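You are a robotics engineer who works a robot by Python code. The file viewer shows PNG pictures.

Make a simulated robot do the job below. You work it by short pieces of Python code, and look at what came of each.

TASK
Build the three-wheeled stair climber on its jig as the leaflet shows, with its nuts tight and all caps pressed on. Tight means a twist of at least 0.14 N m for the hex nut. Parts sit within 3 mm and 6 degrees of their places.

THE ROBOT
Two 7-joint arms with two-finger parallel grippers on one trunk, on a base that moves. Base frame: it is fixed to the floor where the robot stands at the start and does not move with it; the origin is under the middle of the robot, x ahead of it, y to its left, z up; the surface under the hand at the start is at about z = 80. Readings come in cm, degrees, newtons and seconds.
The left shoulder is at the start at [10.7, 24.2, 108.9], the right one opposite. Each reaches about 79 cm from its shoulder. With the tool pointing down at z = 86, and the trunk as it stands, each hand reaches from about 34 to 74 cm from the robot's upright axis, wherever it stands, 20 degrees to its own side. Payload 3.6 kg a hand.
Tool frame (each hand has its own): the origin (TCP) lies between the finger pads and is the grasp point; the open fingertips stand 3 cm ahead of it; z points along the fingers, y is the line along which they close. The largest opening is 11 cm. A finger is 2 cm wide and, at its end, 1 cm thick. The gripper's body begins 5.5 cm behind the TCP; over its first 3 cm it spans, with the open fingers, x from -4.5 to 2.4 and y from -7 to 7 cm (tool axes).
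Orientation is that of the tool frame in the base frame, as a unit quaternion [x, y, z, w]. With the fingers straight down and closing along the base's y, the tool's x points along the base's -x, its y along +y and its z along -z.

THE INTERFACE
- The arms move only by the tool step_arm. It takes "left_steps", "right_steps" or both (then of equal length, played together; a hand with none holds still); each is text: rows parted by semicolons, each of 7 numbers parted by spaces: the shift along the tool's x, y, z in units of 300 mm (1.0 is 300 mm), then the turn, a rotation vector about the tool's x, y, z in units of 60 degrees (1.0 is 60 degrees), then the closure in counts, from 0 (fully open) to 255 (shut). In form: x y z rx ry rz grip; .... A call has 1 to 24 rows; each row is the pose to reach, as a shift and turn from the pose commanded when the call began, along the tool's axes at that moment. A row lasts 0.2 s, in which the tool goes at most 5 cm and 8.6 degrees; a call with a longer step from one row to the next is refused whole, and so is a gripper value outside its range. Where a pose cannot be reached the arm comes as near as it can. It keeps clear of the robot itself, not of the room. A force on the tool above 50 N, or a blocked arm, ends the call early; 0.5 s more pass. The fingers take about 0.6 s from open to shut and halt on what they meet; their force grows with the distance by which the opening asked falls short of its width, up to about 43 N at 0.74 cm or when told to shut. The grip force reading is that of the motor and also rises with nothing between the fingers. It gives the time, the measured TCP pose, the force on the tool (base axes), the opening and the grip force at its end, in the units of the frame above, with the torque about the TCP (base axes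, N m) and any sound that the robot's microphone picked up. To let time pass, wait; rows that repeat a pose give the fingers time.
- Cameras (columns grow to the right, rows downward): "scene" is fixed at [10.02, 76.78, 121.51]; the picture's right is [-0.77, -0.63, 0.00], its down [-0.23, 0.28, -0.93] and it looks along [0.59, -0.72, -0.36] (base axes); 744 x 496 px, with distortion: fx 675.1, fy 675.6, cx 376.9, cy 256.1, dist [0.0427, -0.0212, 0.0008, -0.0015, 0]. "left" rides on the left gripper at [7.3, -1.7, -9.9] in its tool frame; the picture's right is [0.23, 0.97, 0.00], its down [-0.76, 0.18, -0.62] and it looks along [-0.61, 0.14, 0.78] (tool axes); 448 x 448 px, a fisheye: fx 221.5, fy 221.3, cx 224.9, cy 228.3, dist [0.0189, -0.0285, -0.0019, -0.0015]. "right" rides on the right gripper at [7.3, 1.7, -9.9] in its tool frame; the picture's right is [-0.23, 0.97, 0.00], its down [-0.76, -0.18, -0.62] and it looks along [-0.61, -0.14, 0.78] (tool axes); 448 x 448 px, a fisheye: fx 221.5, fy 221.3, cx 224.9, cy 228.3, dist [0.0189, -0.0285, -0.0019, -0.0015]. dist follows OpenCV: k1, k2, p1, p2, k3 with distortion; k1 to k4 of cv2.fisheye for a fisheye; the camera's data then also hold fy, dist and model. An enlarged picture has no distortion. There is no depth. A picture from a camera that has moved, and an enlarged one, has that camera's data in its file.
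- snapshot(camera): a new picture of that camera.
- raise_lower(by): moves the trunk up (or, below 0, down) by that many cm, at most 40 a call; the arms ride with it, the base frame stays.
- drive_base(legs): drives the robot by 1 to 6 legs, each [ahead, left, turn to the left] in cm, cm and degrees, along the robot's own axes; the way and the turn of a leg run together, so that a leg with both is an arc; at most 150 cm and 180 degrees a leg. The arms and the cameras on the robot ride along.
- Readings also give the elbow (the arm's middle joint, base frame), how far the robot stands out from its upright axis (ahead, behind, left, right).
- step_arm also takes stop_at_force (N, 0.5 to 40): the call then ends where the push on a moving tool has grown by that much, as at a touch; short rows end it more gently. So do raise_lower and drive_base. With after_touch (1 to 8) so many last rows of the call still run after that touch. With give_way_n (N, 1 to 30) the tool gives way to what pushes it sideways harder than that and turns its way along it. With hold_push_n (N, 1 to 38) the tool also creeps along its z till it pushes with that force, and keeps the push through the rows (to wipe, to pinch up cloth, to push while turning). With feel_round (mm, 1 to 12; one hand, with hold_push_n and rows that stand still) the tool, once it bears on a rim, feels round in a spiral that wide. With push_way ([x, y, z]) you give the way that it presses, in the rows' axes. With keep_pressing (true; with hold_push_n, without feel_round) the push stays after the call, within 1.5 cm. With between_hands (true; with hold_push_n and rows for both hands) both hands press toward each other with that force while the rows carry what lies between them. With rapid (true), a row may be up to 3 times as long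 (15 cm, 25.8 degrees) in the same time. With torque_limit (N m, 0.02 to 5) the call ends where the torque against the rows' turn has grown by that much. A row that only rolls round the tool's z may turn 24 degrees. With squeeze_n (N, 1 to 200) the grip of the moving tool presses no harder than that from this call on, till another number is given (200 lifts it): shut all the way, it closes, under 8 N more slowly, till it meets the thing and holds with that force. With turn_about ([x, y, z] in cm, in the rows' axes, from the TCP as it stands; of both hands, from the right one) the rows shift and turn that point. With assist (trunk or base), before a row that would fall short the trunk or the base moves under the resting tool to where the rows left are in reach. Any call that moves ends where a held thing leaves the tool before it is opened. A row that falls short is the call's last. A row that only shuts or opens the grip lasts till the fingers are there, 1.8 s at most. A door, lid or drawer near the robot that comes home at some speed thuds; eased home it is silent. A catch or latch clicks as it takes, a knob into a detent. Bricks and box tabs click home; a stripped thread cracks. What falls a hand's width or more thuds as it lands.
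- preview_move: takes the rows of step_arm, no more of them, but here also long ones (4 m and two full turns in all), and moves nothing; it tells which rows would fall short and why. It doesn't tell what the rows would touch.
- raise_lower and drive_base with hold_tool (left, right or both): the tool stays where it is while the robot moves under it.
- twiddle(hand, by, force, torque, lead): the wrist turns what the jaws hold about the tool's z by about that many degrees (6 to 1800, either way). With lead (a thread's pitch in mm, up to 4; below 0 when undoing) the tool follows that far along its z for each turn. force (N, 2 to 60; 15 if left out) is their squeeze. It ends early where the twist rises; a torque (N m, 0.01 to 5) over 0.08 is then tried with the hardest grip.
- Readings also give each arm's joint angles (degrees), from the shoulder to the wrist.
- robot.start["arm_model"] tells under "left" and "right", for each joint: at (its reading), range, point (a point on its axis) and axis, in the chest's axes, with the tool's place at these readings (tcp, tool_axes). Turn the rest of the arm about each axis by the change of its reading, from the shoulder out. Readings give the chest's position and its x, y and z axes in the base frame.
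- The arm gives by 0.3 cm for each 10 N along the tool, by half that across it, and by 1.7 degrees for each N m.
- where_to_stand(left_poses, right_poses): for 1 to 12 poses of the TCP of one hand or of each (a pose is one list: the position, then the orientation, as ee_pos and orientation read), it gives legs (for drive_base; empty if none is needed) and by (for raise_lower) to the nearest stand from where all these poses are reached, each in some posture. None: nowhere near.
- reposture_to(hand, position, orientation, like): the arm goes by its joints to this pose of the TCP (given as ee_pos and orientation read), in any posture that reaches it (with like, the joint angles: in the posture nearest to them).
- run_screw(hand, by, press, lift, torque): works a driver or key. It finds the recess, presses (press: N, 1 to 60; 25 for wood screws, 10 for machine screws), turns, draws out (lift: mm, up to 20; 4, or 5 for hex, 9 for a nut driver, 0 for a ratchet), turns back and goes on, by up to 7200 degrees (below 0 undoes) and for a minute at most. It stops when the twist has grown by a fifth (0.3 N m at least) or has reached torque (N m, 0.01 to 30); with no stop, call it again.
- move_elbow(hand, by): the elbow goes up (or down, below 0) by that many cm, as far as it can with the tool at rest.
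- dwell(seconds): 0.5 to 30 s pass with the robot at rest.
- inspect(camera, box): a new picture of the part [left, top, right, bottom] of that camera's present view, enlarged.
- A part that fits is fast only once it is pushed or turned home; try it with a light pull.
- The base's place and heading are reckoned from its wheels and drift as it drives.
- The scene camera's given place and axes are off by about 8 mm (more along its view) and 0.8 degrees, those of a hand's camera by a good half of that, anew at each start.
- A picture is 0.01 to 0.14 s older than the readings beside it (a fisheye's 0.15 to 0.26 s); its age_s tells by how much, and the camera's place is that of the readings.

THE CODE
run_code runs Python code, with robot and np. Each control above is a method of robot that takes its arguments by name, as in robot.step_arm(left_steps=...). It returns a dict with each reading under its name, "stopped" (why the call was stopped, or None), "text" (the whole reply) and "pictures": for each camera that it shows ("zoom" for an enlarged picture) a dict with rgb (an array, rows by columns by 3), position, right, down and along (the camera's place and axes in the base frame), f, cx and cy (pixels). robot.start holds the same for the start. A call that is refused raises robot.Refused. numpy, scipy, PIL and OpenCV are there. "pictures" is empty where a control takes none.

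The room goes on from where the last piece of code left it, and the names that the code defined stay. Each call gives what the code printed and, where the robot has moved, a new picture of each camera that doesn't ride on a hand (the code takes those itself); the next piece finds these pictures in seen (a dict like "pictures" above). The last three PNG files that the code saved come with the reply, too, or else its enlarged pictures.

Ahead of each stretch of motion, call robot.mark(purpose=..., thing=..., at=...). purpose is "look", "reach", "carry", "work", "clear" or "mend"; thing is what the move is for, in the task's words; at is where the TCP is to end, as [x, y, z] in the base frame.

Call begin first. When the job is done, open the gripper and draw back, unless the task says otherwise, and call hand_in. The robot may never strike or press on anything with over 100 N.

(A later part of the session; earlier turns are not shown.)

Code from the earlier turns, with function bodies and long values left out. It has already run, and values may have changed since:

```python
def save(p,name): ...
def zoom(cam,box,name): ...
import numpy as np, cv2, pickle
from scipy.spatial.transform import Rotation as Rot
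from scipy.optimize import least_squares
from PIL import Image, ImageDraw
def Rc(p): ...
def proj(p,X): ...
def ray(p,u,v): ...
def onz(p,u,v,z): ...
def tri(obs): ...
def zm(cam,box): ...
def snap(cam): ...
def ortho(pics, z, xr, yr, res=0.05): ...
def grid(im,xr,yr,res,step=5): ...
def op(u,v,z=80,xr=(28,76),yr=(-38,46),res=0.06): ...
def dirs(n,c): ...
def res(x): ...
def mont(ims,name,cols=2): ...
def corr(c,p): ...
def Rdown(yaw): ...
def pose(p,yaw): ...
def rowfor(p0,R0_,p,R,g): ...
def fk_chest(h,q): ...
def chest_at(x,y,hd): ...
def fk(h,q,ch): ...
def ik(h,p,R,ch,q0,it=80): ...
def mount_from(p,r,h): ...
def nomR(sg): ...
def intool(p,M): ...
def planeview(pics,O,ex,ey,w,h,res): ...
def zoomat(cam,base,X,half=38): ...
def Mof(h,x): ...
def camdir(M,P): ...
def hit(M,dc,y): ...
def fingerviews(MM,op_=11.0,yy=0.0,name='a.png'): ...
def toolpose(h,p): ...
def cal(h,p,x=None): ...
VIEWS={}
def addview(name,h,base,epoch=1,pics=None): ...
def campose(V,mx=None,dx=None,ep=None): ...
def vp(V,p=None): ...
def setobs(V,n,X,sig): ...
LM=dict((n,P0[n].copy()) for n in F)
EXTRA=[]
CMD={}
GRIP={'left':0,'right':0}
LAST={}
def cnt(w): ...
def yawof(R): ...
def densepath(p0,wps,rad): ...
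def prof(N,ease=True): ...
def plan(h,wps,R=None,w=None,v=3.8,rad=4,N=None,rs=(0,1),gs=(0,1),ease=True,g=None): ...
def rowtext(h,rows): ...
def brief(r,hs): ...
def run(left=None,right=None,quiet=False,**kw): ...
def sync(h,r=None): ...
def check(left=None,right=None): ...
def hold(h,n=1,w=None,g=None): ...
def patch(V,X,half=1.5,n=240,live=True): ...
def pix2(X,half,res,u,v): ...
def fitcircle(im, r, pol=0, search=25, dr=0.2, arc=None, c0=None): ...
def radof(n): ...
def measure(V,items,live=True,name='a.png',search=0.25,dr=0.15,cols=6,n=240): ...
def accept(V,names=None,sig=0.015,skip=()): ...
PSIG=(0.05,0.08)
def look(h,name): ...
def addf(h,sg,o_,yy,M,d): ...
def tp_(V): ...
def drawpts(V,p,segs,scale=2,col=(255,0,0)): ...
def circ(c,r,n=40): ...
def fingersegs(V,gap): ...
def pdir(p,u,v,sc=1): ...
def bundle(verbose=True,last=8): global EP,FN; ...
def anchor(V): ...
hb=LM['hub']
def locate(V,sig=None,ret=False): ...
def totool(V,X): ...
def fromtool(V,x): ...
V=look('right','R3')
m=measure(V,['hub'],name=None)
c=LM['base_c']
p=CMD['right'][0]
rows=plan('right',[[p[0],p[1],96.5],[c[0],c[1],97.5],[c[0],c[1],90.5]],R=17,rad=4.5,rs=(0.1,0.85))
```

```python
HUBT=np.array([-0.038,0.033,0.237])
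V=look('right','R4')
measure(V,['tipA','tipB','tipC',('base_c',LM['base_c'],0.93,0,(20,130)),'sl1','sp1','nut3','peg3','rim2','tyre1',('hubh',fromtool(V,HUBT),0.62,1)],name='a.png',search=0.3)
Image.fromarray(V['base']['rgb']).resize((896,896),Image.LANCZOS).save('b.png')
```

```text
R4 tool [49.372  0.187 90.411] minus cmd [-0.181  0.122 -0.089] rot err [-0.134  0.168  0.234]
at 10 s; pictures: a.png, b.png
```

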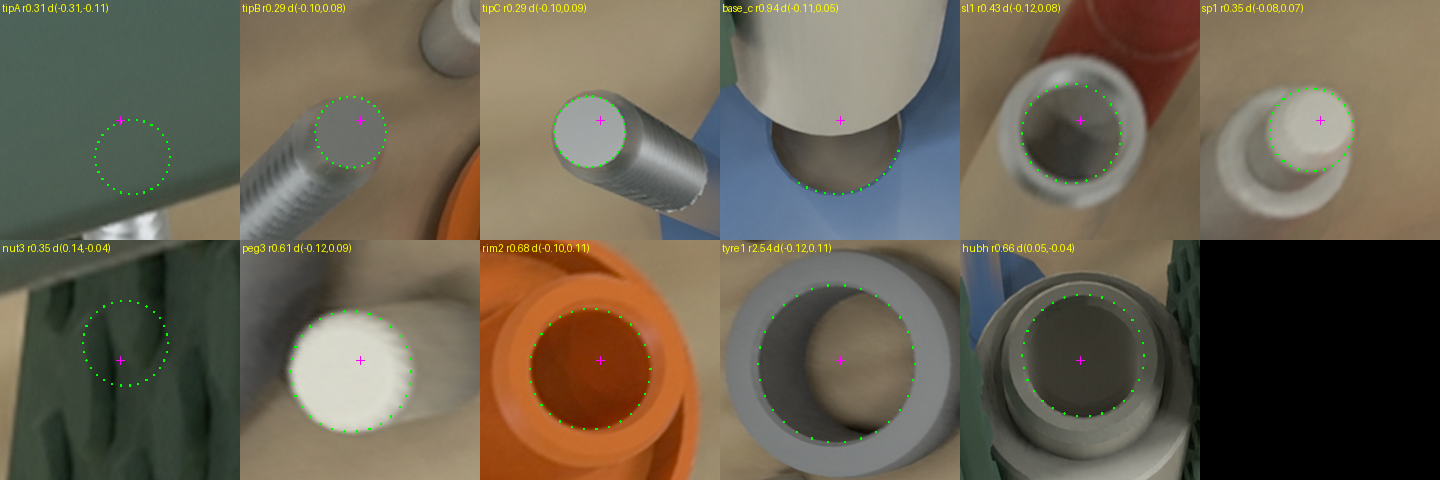

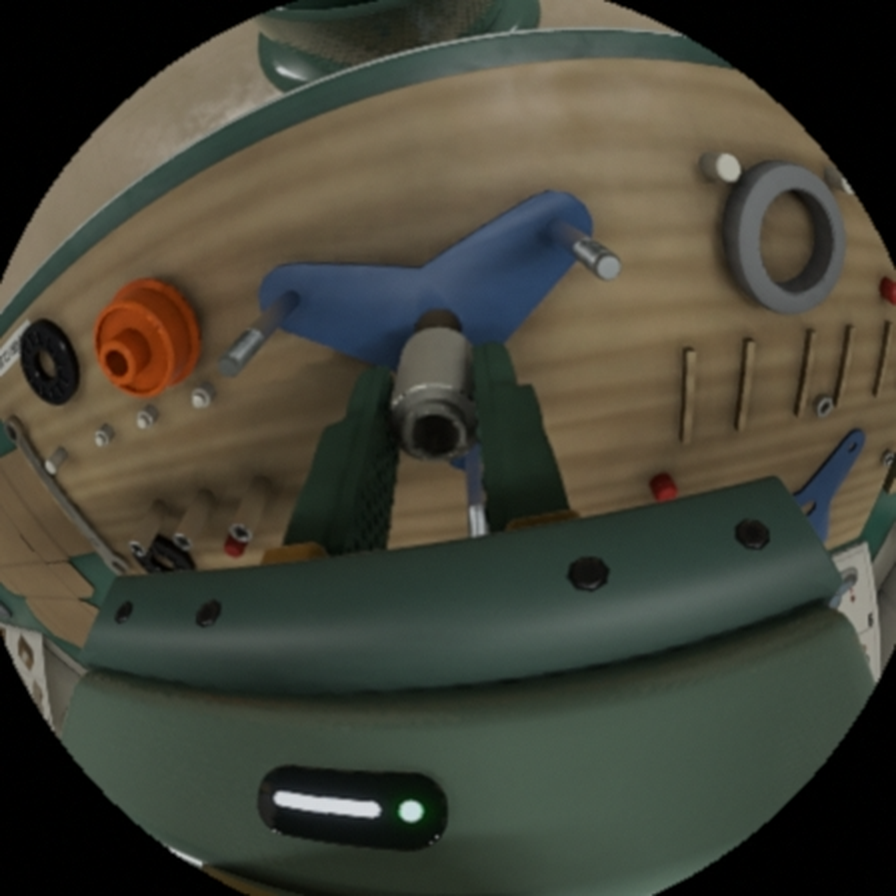

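```python
accept(V,skip=('tipA','nut3','hubh'),sig=0.015);locate(V)
m=measure(V,[('bot',fromtool(V,[0,0,4.84]),1.3,0,(45,165)),('top',fromtool(V,[0,0,0.237]),0.68,1)],name='a.png',dr=0,search=0.2)
for k in m: print(k,totool(V,m[k]))
print('hole in tool',totool(V,LM['base_c']))
def scenezoom(X,half=42):
    return zoomat('scene',vp(VIEWS['S0']),X,half)
p=scenezoom([49.5,0,85])
drawpts(VIEWS['S0'],p,[circ(LM['base_c'],0.93),circ(fromtool(V,[0,0,4.84]),1.3),circ(fromtool(V,[0,0,5.2]),0.9)]).save('b.png')
```

```text
located [49.473  0.117 90.402] dx [ 0.101 -0.07  -0.008] [-0.056 -0.037 -0.023] res {'tipB': 0.008, 'tipC': 0.012, 'base_c': 0.026, 'sl1': 0.011, 'sp1': 0.019, 'peg3': 0.005, 'rim2': 0.022, 'tyre1': 0.013}
bot [-0.178 -0.027  4.84 ]
top [-0.075 -0.029  0.237]
hole in tool [-0.086 -0.055  7.613]
at 10 s; pictures: a.png, b.png
```

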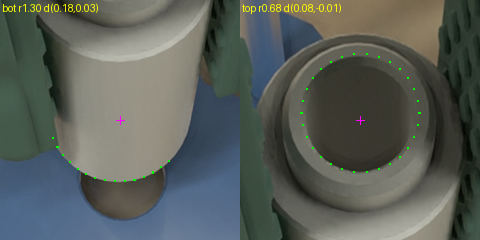

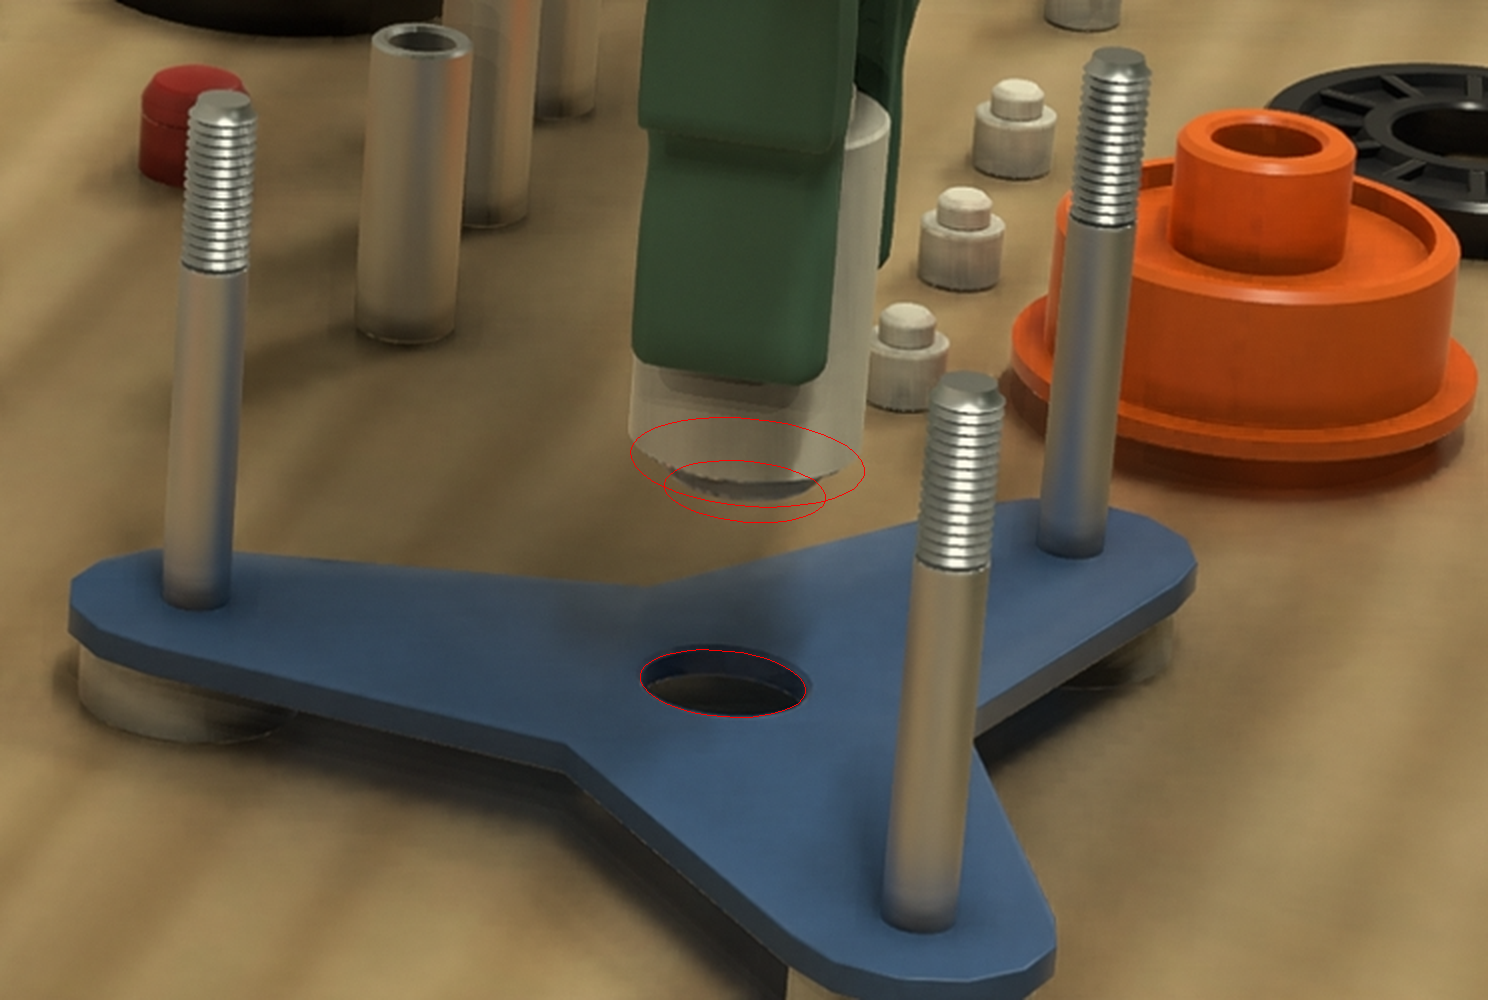

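```python
def zrows(h,xy,zs,R=None,g=None,nl=2):
    p0,R0_=CMD[h];R=R0_ if R is None else R;out=[];rv=(R*R0_.inv()).as_rotvec()
    for i,z in enumerate(zs):
        k=min(1,(i+1)/nl);out.append((np.r_[p0[:2]+(np.array(xy)-p0[:2])*k,z],Rot.from_rotvec(rv*k)*R0_,GRIP[h] if g is None else g))
    return out
def zseq(z0,*segs):
    zs=[]
    for z1,st_ in segs:
        n=max(1,int(np.ceil(abs(z0-z1)/st_-1e-6)));zs+=list(np.linspace(z0,z1,n+1)[1:]);z0=z1
    return zs
def sync(h,r=None):
    t,Rt=toolpose(h,snap(h));t=(t+np.array(r[h+'_ee_pos']))/2;CMD[h]=(t,CMD[h][1])
anchor(V)
xy=CMD['right'][0][:2]+(LM['base_c']-fromtool(V,[-0.06,0.0,4.9]))[:2];print(xy)
rows=zrows('right',xy,zseq(CMD['right'][0][2],(88.1,0.5),(87.15,0.14)))
r=run(right=rows,stop_at_force=7)
```

```text
[49.507  0.063]
right pos [49.47, 0.05, 87.36] cmd [49.51  0.06 87.15] F [-0.6, -0.6, 4.9] T [-0.05, -0.04, 0.0] open 2.44 gf 24.6 q [ 106   14  -96  111 -122  102 -115]
t 12.7 stopped: None ["right joints allow a turn about the tool's z of: [310.0, -60.0]"]
at 13 s; pictures: scene
```

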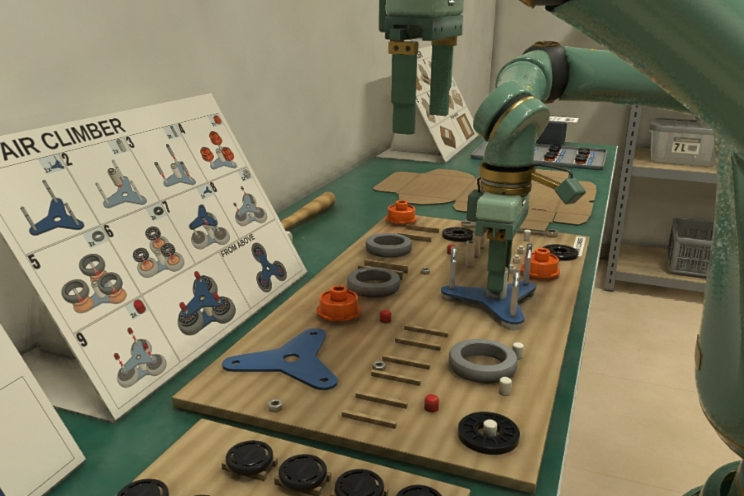

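```python
p=scenezoom([49.5,0,85]);save(p,'a.png')
V=look('right','R5')
measure(V,['tipB','tipC','sl1','sp1','peg3','rim2','tyre1'],name='b.png',search=0.3);accept(V);locate(V)
```

```text
R5 tool [49.475  0.038 87.303] minus cmd [-0.032 -0.025  0.153] rot err [-0.172  0.142  0.149]
located [49.545  0.008 87.405] dx [ 0.07  -0.03   0.102] [-0.048 -0.013  0.069] res {'tipB': 0.034, 'tipC': 0.013, 'sl1': 0.403, 'sp1': 0.079, 'peg3': 0.001, 'rim2': 0.043, 'tyre1': 0.015}
at 13 s; pictures: a.png, b.png
```

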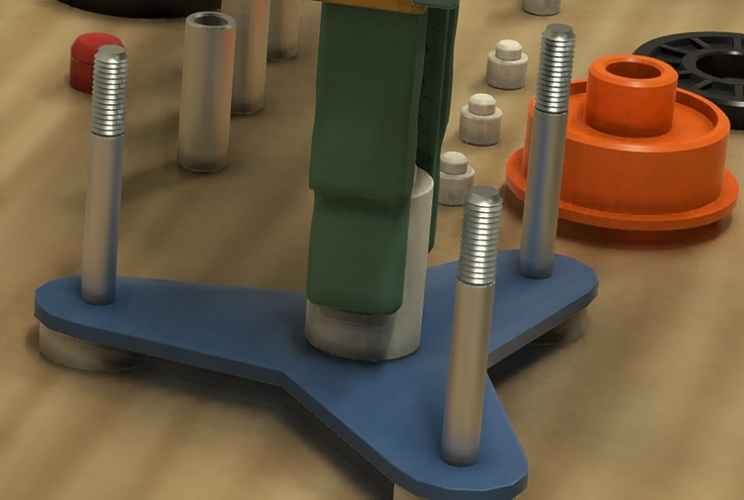

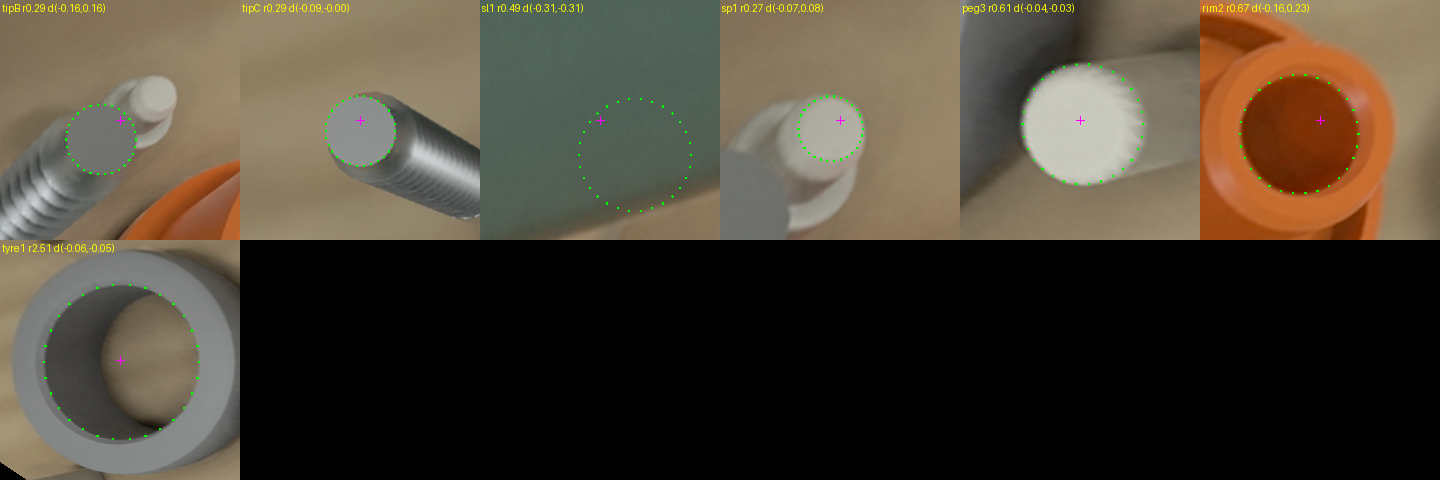

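```python
V['obs'].pop('sl1');V['obs'].pop('sp1');locate(V)
LM['hubtop']=np.r_[LM['base_c'][:2],87.2]
C_=LM['tipC']
check(right=plan('right',[[49.5,0,97],[C_[0],C_[1],97],[C_[0],C_[1],88]],rad=1))
p=CMD['right'][0];s1=LM['sl1']
robot.mark(purpose='clear',thing='hub',at=[p[0],p[1],93.5])
r=run(right=hold('right',1,w=3.6))
rows=plan('right',[[p[0],p[1],94],[s1[0],s1[1],94.5],[s1[0],s1[1],90.3]],w=2.6,gs=(0.45,0.9),rad=3)
robot.mark(purpose='reach',thing='sleeve',at=[s1[0],s1[1],86.55])
r=run(right=rows)
```

```text
located [49.541 -0.018 87.42 ] dx [ 0.065 -0.056  0.118] [-0.055 -0.005  0.016] res {'tipB': 0.006, 'tipC': 0.003, 'peg3': 0.005, 'rim2': 0.012, 'tyre1': 0.007}
every row is in reach
right pos [49.63, -0.07, 87.37] cmd [49.51  0.06 87.15] F [-0.7, -0.4, -0.8] T [0.0, 0.01, 0.02] open 3.57 gf 0.0 q [ 106   14  -96  111 -122  102 -115]
t 14.2 stopped: None ["right joints allow a turn about the tool's z of: [310.0, -60.0]"]
right pos [59.73, -9.76, 90.51] cmd [59.65 -9.71 90.3 ] F [0.6, -0.7, -0.1] T [0.0, -0.03, 0.03] open 2.58 gf 0.1 q [ 111   35  -97  110 -118  102 -136]
t 17.1 stopped: None ["right joints allow a turn about the tool's z of: [330.0, -40.0]"]
at 17 s; pictures: scene
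```

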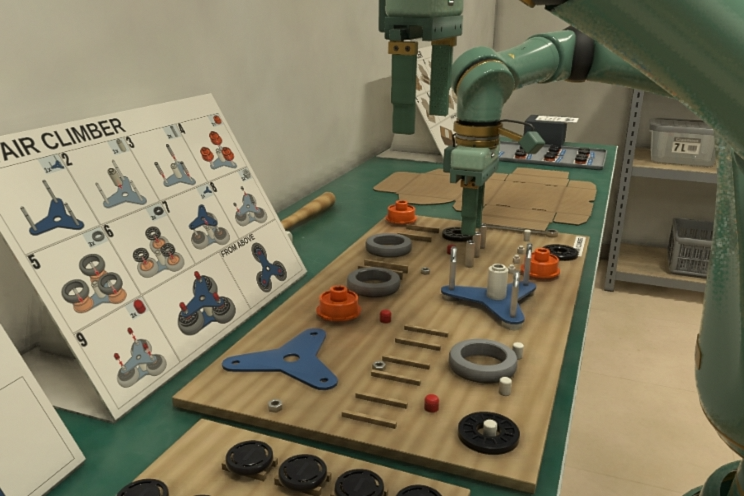

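```python
V=look('right','R6')
measure(V,['sl1','sl2','sl3','tipA','tipB','sp2','sp3','rim2','blk2',('hubtop',LM['hubtop'],0.62,1)],name='a.png',search=0.3)
Image.fromarray(V['base']['rgb']).resize((896,896),Image.LANCZOS).save('b.png')
```

```text
R6 tool [59.647 -9.694 90.362] minus cmd [-0.003  0.012  0.062] rot err [0.061 0.171 0.259]
at 17 s; pictures: a.png, b.png
```

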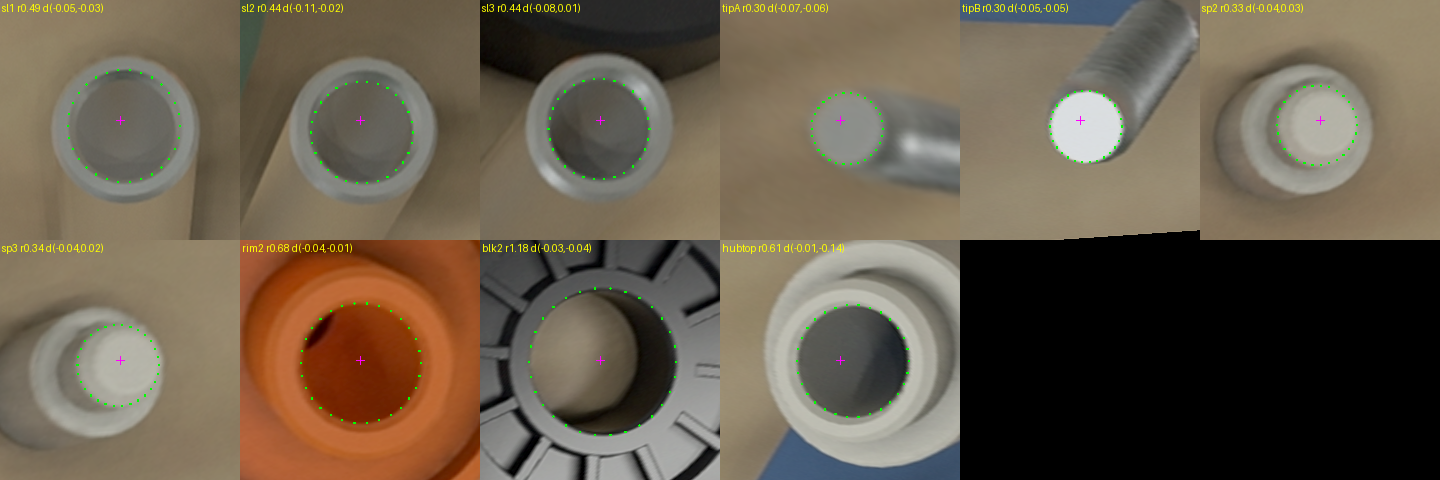

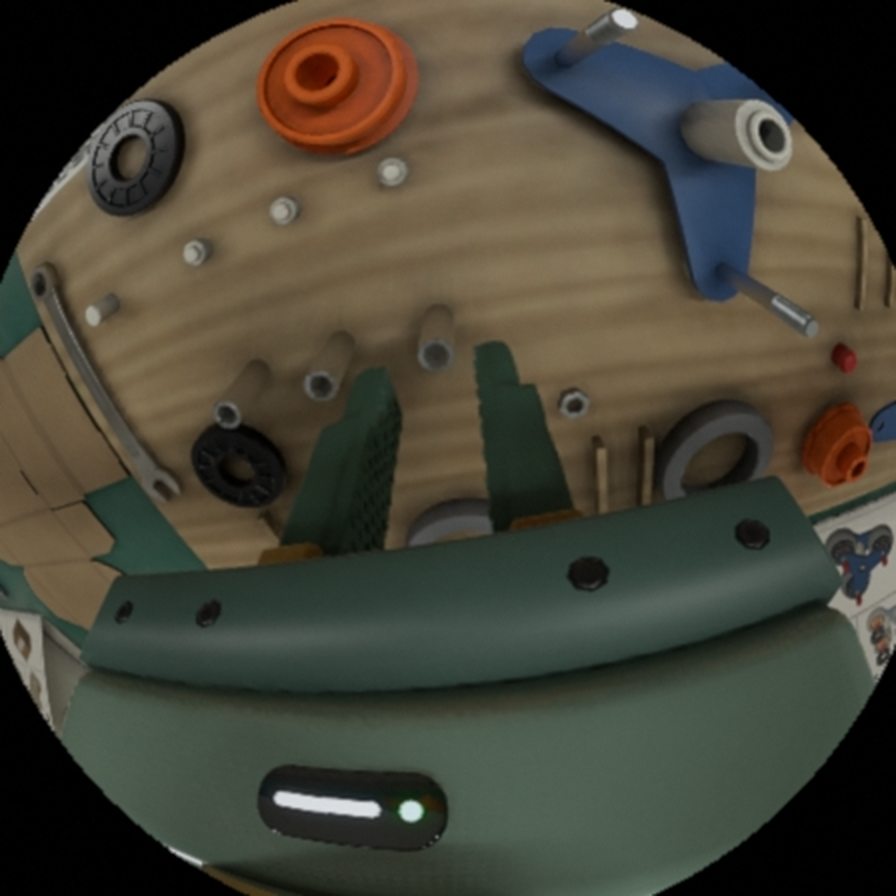

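```python
accept(V,skip=('hubtop',));SD=bundle(last=4)
for n in ['sl1','sl2','sl3','tipA','tipB','tipC','base_c']: print(n,LM[n])
anchor(V)
s1=LM['sl1']
r=run(right=plan('right',[[s1[0],s1[1],86.55]],v=1.8))
r=run(right=hold('right',1,g=255),squeeze_n=25)
C_=LM['tipC']
rows=plan('right',[[s1[0],s1[1],97],[C_[0],C_[1],98],[C_[0],C_[1],95.8]],rad=4)
robot.mark(purpose='carry',thing='sleeve',at=[C_[0],C_[1],87.85])
r=run(right=rows)
```

```text
cost 62.2 EP [-0.064  0.113  0.002] FN [0.966 0.094 2.996 0.33 ] fing rms 0.18 tobs [0.025 0.017 0.022 0.011 0.017 0.038]
left [0.384 0.467 0.279] [-0.392  0.152  0.179] sd [0.035 0.023 0.047] [0.067 0.094 0.076]
right [-0.846  0.248  0.642] [-0.036  0.126  0.306] sd [0.029 0.019 0.045] [0.057 0.086 0.07 ]
scene [ 0.768 -1.438 -1.272] [-0.494  0.655 -0.741] sd [0.141 0.137 0.112] [0.058 0.095 0.09 ]
R3 dx [-0.055  0.031  0.021] [ 0.012 -0.001  0.05 ] rms 0.010 worst sp2 0.015
R4 dx [ 0.056 -0.053 -0.042] [-0.021 -0.037 -0.014] rms 0.007 worst base_c 0.013
R5 dx [ 0.02  -0.035  0.077] [-0.01   0.005  0.029] rms 0.003 worst tipB 0.006
R6 dx [ 0.028  0.032 -0.006] [-0.003 -0.007 -0.057] rms 0.011 worst sl2 0.018
sl1 [59.635 -9.711 85.483]
sl2 [ 61.046 -13.977  85.491]
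sl3 [ 62.471 -18.246  85.493]
tipA [55.373  2.04  88.995]
tipB [48.263 -5.998 88.999]
tipC [44.855  4.177 88.992]
base_c [49.507  0.071 82.735]
right pos [59.71, -9.74, 86.7] cmd [59.64 -9.71 86.55] F [-0.1, 0.7, 0.3] T [-0.01, -0.01, -0.02] open 2.58 gf 0.0 q [ 107   34  -99  110 -120   98 -134]
t 18.3 stopped: None ["right joints allow a turn about the tool's z of: [330.0, -40.0]"]
right pos [59.67, -9.73, 86.68] cmd [59.64 -9.71 86.55] F [-0.8, -0.2, 0.8] T [0.01, 0.01, -0.01] open 1.19 gf 17.3 q [ 107   34  -99  110 -120   98 -134]
t 19.0 stopped: None ["right joints allow a turn about the tool's z of: [330.0, -40.0]"]
right pos [44.82, 4.18, 95.88] cmd [44.85  4.18 95.8 ] F [-0.2, -0.3, -0.8] T [0.03, 0.02, -0.01] open 1.16 gf 24.6 q [ 116    4  -88  107 -113  108 -112]
t 21.6 stopped: None ["right joints allow a turn about the tool's z of: [310.0, -60.0]"]
at 22 s; pictures: scene
```

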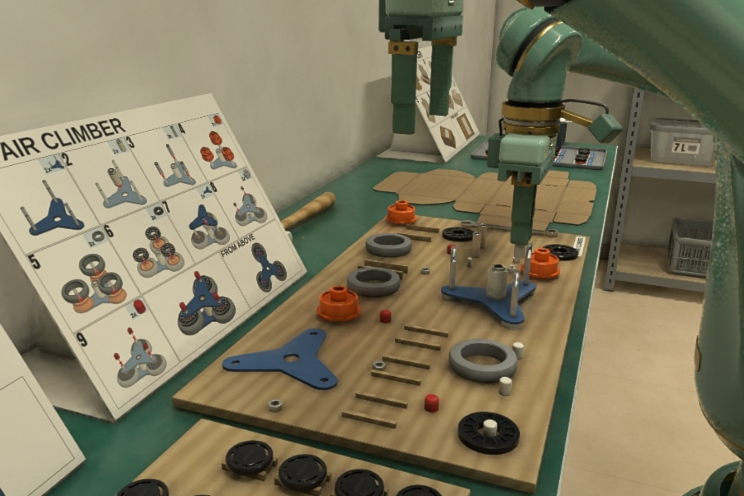

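```python
V=look('right','R7')
measure(V,['tipA','tipB',('tipC',LM['tipC'],0.3,0,(20,190)),'peg2','peg3','tyre1','rim2','nut2'],name='a.png',search=0.25)
V['keep']=V['last']
m=measure(V,[('top',fromtool(V,[0,0,0.95]),0.49,1),('bot',fromtool(V,[0,0,4.95]),0.6,0,(35,175))],name='b.png',dr=0,search=0.25,n=400)
for k in m: print(k,totool(V,m[k]))
V['last']=V['keep']
p=scenezoom(LM['tipC']+[0,0,1])
drawpts(VIEWS['S0'],p,[circ(LM['tipC'],0.3),circ(fromtool(V,[0,0,5.0]),0.6)]).save('c.png')
```

```text
R7 tool [44.786  4.186 95.881] minus cmd [-0.068  0.009  0.081] rot err [0.015 0.404 0.152]
top [0.065 0.032 0.951]
bot [0.049 0.027 4.95 ]
at 22 s; pictures: a.png, b.png, c.png
```

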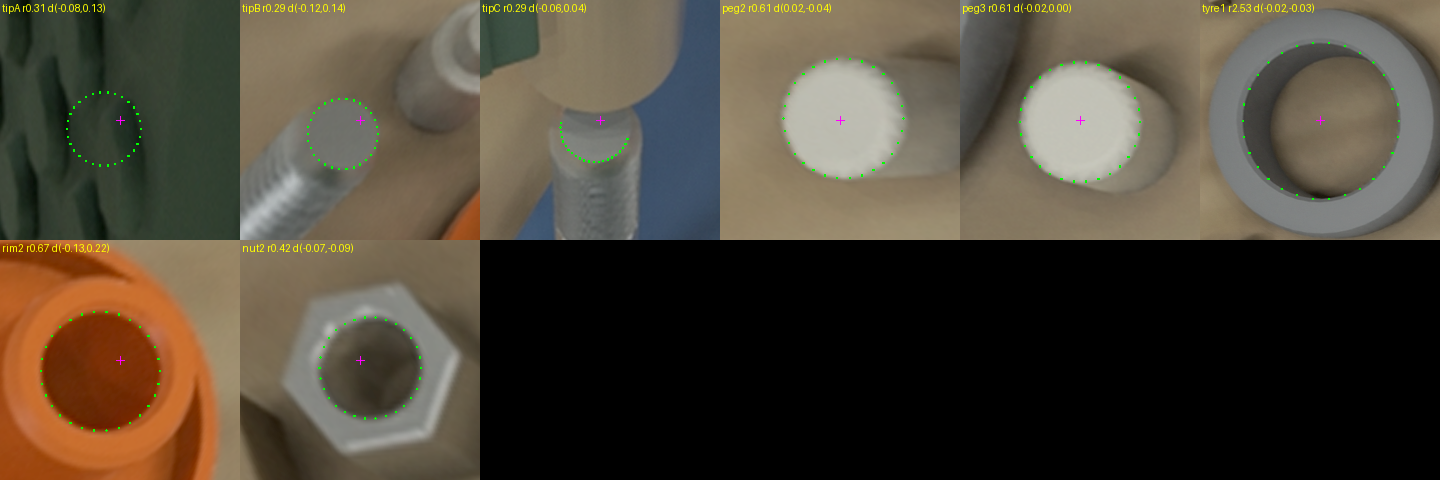

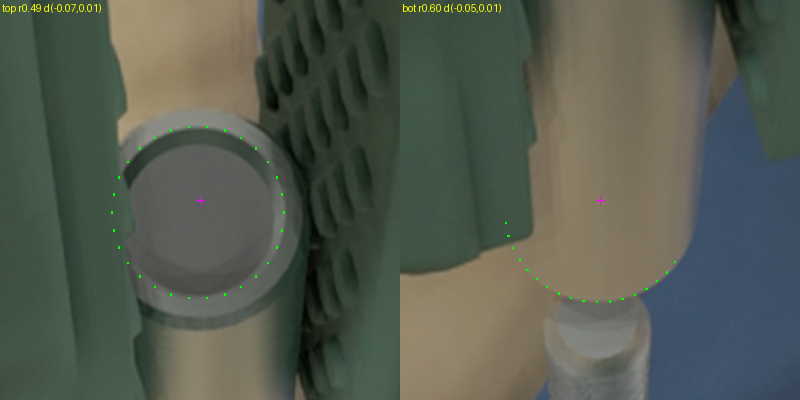

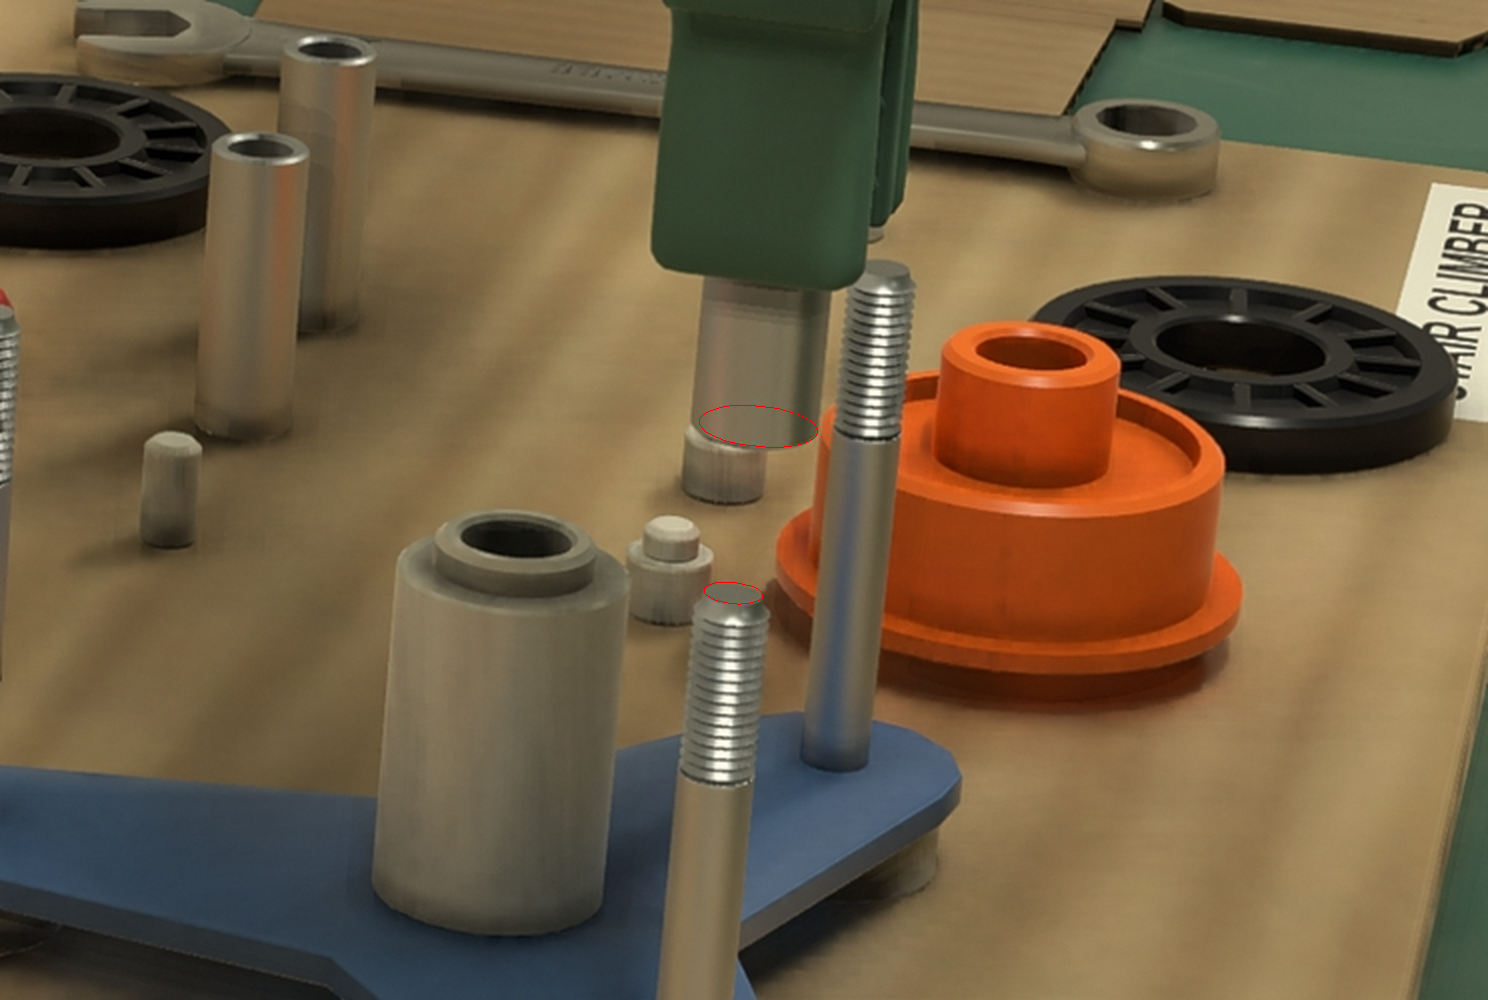

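```python
accept(V,skip=('tipA',));locate(V);anchor(V)
xy=CMD['right'][0][:2]+(LM['tipC']-fromtool(V,[0.0,0.02,5.0]))[:2];print(xy,xy-CMD['right'][0][:2])
z0=CMD['right'][0][2]
rows=zrows('right',xy,zseq(z0,(94.3,0.5),(93.6,0.24),(88.1,0.5),(87.55,0.14)));print(len(rows))
r=run(right=rows,stop_at_force=7)
```

```text
located [44.785  4.152 96.039] dx [-0.002 -0.034  0.158] [-0.054 -0.018  0.041] res {'tipB': 0.004, 'tipC': 0.004, 'peg2': 0.008, 'peg3': 0.006, 'tyre1': 0.004, 'rim2': 0.019, 'nut2': 0.009}
[44.894  4.161] [0.11  0.009]
22
right pos [44.94, 4.06, 87.89] cmd [44.94  4.07 87.86] F [-0.6, -0.1, 2.0] T [-0.04, 0.03, -0.02] open 1.16 gf 24.4 q [ 107    4  -96  108 -120  101 -107]
t 26.5 stopped: stopped in row 22 (right hand): the force on the tool changed by as much as was asked; the commanded pose now lies on the row's line, as far along as the tool got ["right joints allow a turn about the tool's z of: [300.0, -70.0]", "stopped in row 22 (right hand): the force on the tool changed by as much as was asked; the commanded pose now lies on the row's line, as far along as the tool got"]
at 26 s; pictures: scene
```

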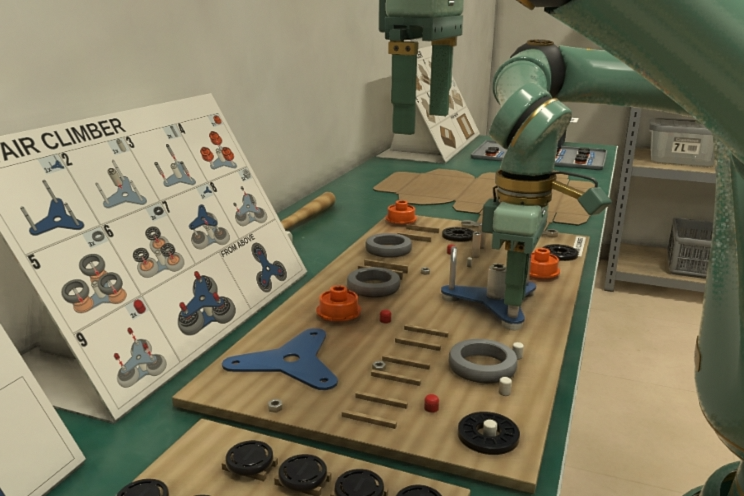

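```python
def sync(h,r=None,xy=False):
    t,Rt=toolpose(h,snap(h));t=(t+np.array(r[h+'_ee_pos']))/2
    if not xy and np.linalg.norm(t[:2]-CMD[h][0][:2])<0.35: t[:2]=CMD[h][0][:2]
    CMD[h]=(t,CMD[h][1])
CMD['right']=(np.r_[xy,87.86],CMD['right'][1])
def release_to(h,thing,w,ztop,tgt,zh,nxt,zg,R=None,w2=None,rad=2.8,via=None,**kw):
    p=CMD[h][0]
    robot.mark(purpose='clear',thing=thing,at=[p[0],p[1],ztop])
    run(**{h:hold(h,1,w=w)},quiet=True)
    robot.mark(purpose='reach',thing=nxt,at=[tgt[0],tgt[1],zg])
    return run(**{h:plan(h,[[p[0],p[1],ztop]]+(via or [])+[[tgt[0],tgt[1],max(ztop-1.5,zh+2.5)],[tgt[0],tgt[1],zh]],R=R,w=w2,rad=rad,rs=(0.25,0.9),gs=(0.3,0.9))},**kw)
r=release_to('right','sleeve',2.6,96,LM['sl2'],90.3,'sleeve',86.55)
```

```text
right pos [61.25, -14.2, 90.26] cmd [ 61.05 -13.98  90.3 ] F [1.1, 0.8, 0.1] T [0.0, -0.02, -0.04] open 2.6 gf 0.2 q [ 114   42 -101  113 -116  100 -141]
t 29.8 stopped: None ["right joints allow a turn about the tool's z of: [340.0, -30.0]"]
at 30 s; pictures: scene
```

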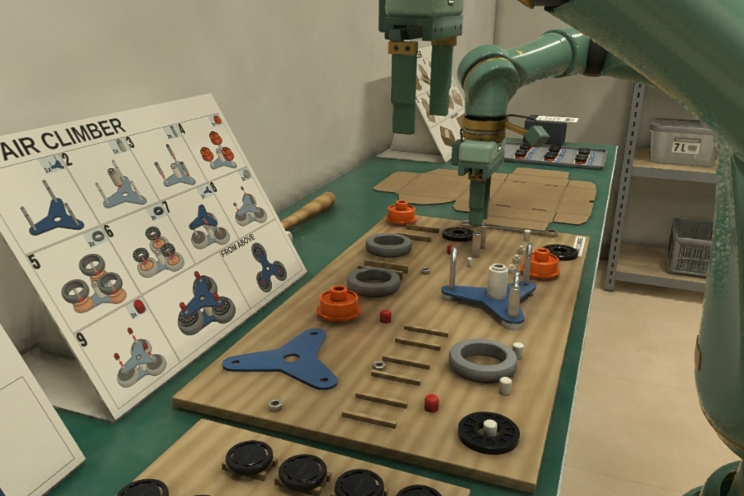

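```python
V=look('right','R8')
measure(V,['sl2','sl3','tipA','sp2','sp3','rim2','blk2'],name='a.png',search=0.3);accept(V);locate(V)
save(scenezoom([49.5,0,85]),'b.png')
```

```text
R8 tool [ 61.121 -14.138  90.31 ] minus cmd [ 0.075 -0.162  0.01 ] rot err [-0.093  0.17   0.169]
located [ 61.138 -14.111  90.49 ] dx [0.017 0.028 0.18 ] [ 0.007 -0.024  0.06 ] res {'sl2': 0.018, 'sl3': 0.031, 'tipA': 0.018, 'sp2': 0.003, 'sp3': 0.032, 'rim2': 0.016, 'blk2': 0.018}
at 30 s; pictures: a.png, b.png
```

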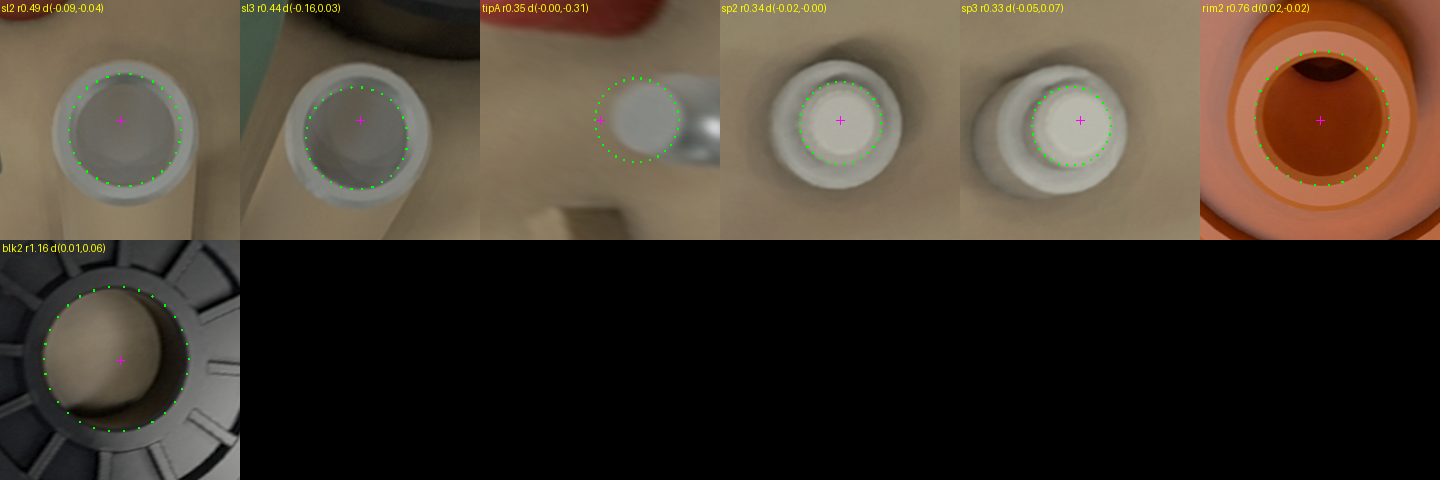

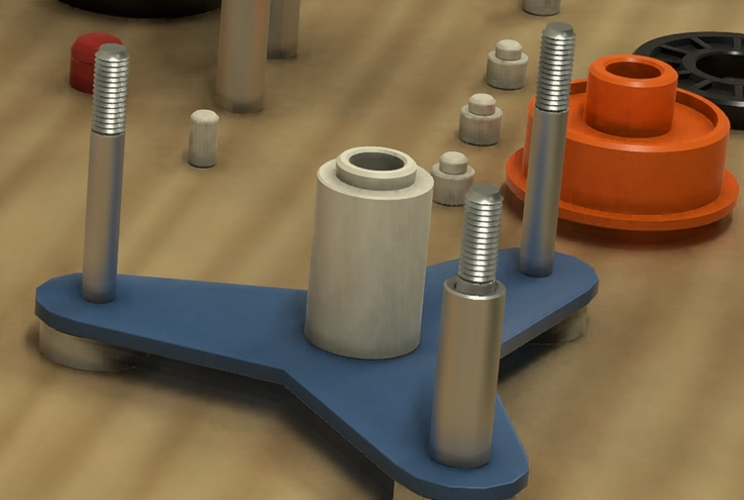

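```python
def pick_sleeve(V,n,stud):
    anchor(V);s1=LM[n]
    run(right=plan('right',[[s1[0],s1[1],86.55]],v=1.8),quiet=True)
    run(right=hold('right',1,g=255),squeeze_n=25)
    C_=LM[stud]
    robot.mark(purpose='carry',thing='sleeve',at=[C_[0],C_[1],87.85])
    return run(right=plan('right',[[s1[0],s1[1],97],[C_[0],C_[1],98],[C_[0],C_[1],95.8]],rad=4))
def see_sleeve(vn,stud,lms):
    V=look('right',vn)
    measure(V,[(stud,LM[stud],0.3,0,(20,190))]+lms,name=None,search=0.3);accept(V);locate(V);ims=V['ims']
    m=measure(V,[('top',fromtool(V,[0,0,1.02]),0.49,1),('bot',fromtool(V,[0,0,4.95]),0.65,0,(35,175))],name=None,dr=0,search=0.25)
    mont(ims+V['ims'],'a.png',5)
    for k in m: print(k,totool(V,m[k]))
    drawpts(VIEWS['S0'],scenezoom(LM[stud]+[0,0,1]),[circ(LM[stud],0.3),circ(m['bot'],0.65)],1).save('b.png')
    return V,m
r=pick_sleeve(V,'sl2','tipA')
```

```text
right pos [61.05, -14.01, 86.34] cmd [ 61.05 -13.98  86.55] F [-0.1, -0.6, -0.3] T [-0.01, 0.01, -0.01] open 1.16 gf 24.6 q [ 109   42 -102  113 -119   96 -138]
t 32.2 stopped: None ["right joints allow a turn about the tool's z of: [340.0, -40.0]"]
right pos [55.25, 2.28, 95.7] cmd [55.37  2.04 95.8 ] F [0.3, -1.1, -0.1] T [0.02, -0.02, 0.01] open 1.16 gf 24.5 q [ 116   13  -94   97 -112  106 -130]
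t 34.4 stopped: None ["right joints allow a turn about the tool's z of: [330.0, -40.0]"]
at 34 s; pictures: scene
```

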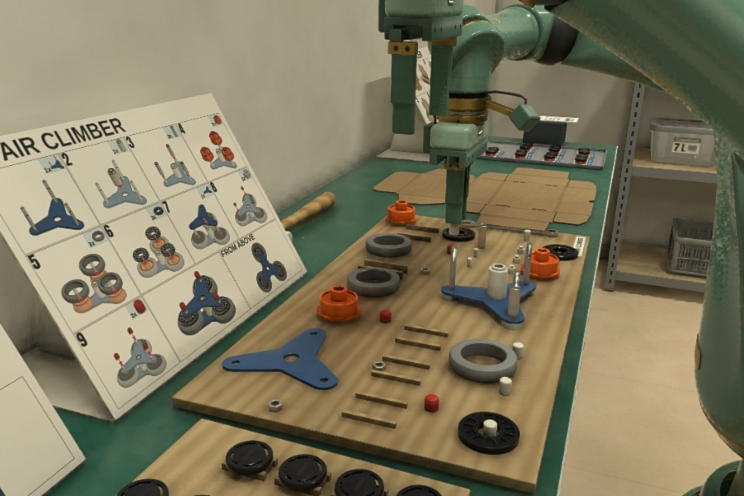

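```python
V,m=see_sleeve('R9','tipA',['tipB','tipC','peg3','tyre1','rim2','nut2','sp1'])
```

```text
R9 tool [55.221  2.3   95.702] minus cmd [-0.152  0.26  -0.098] rot err [ 0.064 -0.018  0.207]
located [55.323  2.239 96.002] dx [ 0.103 -0.061  0.299] [-0.141 -0.089  0.015] res {'tipA': 0.015, 'tipB': 0.062, 'tipC': 0.068, 'peg3': 0.018, 'tyre1': 0.005, 'rim2': 0.104, 'nut2': 0.062, 'sp1': 0.015}
top [-0.241 -0.023  1.02 ]
bot [-0.194 -0.007  4.95 ]
at 34 s; pictures: a.png, b.png
```

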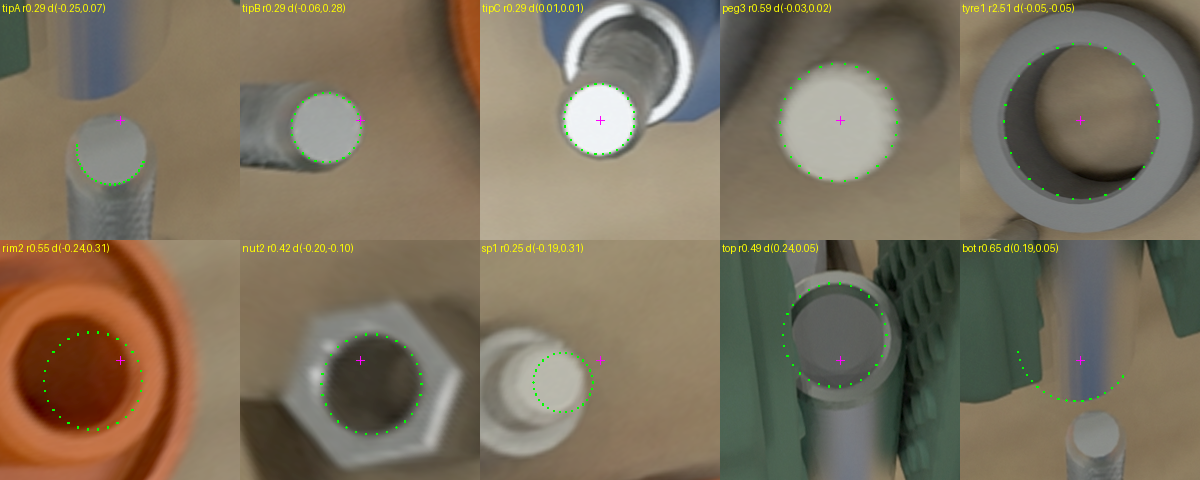

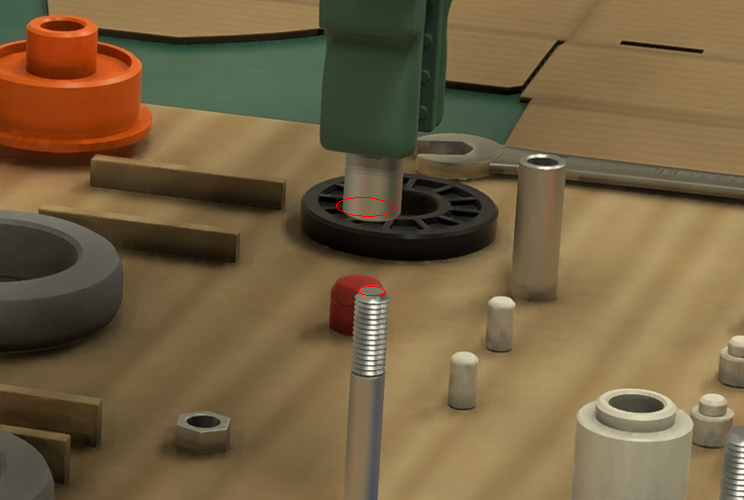

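```python
LAST['r']=robot.dwell(seconds=0.5);brief(LAST['r'],['right'])
V,m=see_sleeve('R9','tipA',['tipB','tipC','peg3','tyre1','rim2','nut2','sp1'])
```

```text
right pos [55.23, 2.25, 95.65] cmd [55.37  2.04 95.8 ] F [0.4, 0.2, -0.5] T [-0.05, 0.0, 0.0] open 1.16 gf 24.7 q [ 116   13  -94   97 -112  106 -130]
t 34.9 stopped: None []
R9 tool [55.2    2.27  95.652] minus cmd [-0.173  0.229 -0.148] rot err [ 0.065 -0.014  0.2  ]
located [55.191  2.263 95.618] dx [-0.009 -0.006 -0.034] [-0.194 -0.109 -0.026] res {'tipA': 0.021, 'tipB': 0.021, 'tipC': 0.028, 'peg3': 0.038, 'tyre1': 0.02, 'rim2': 0.054, 'nut2': 0.049, 'sp1': 0.03}
top [-0.241 -0.022  1.02 ]
bot [-0.004 -0.204  4.951]
at 35 s; pictures: scene, a.png, b.png
```

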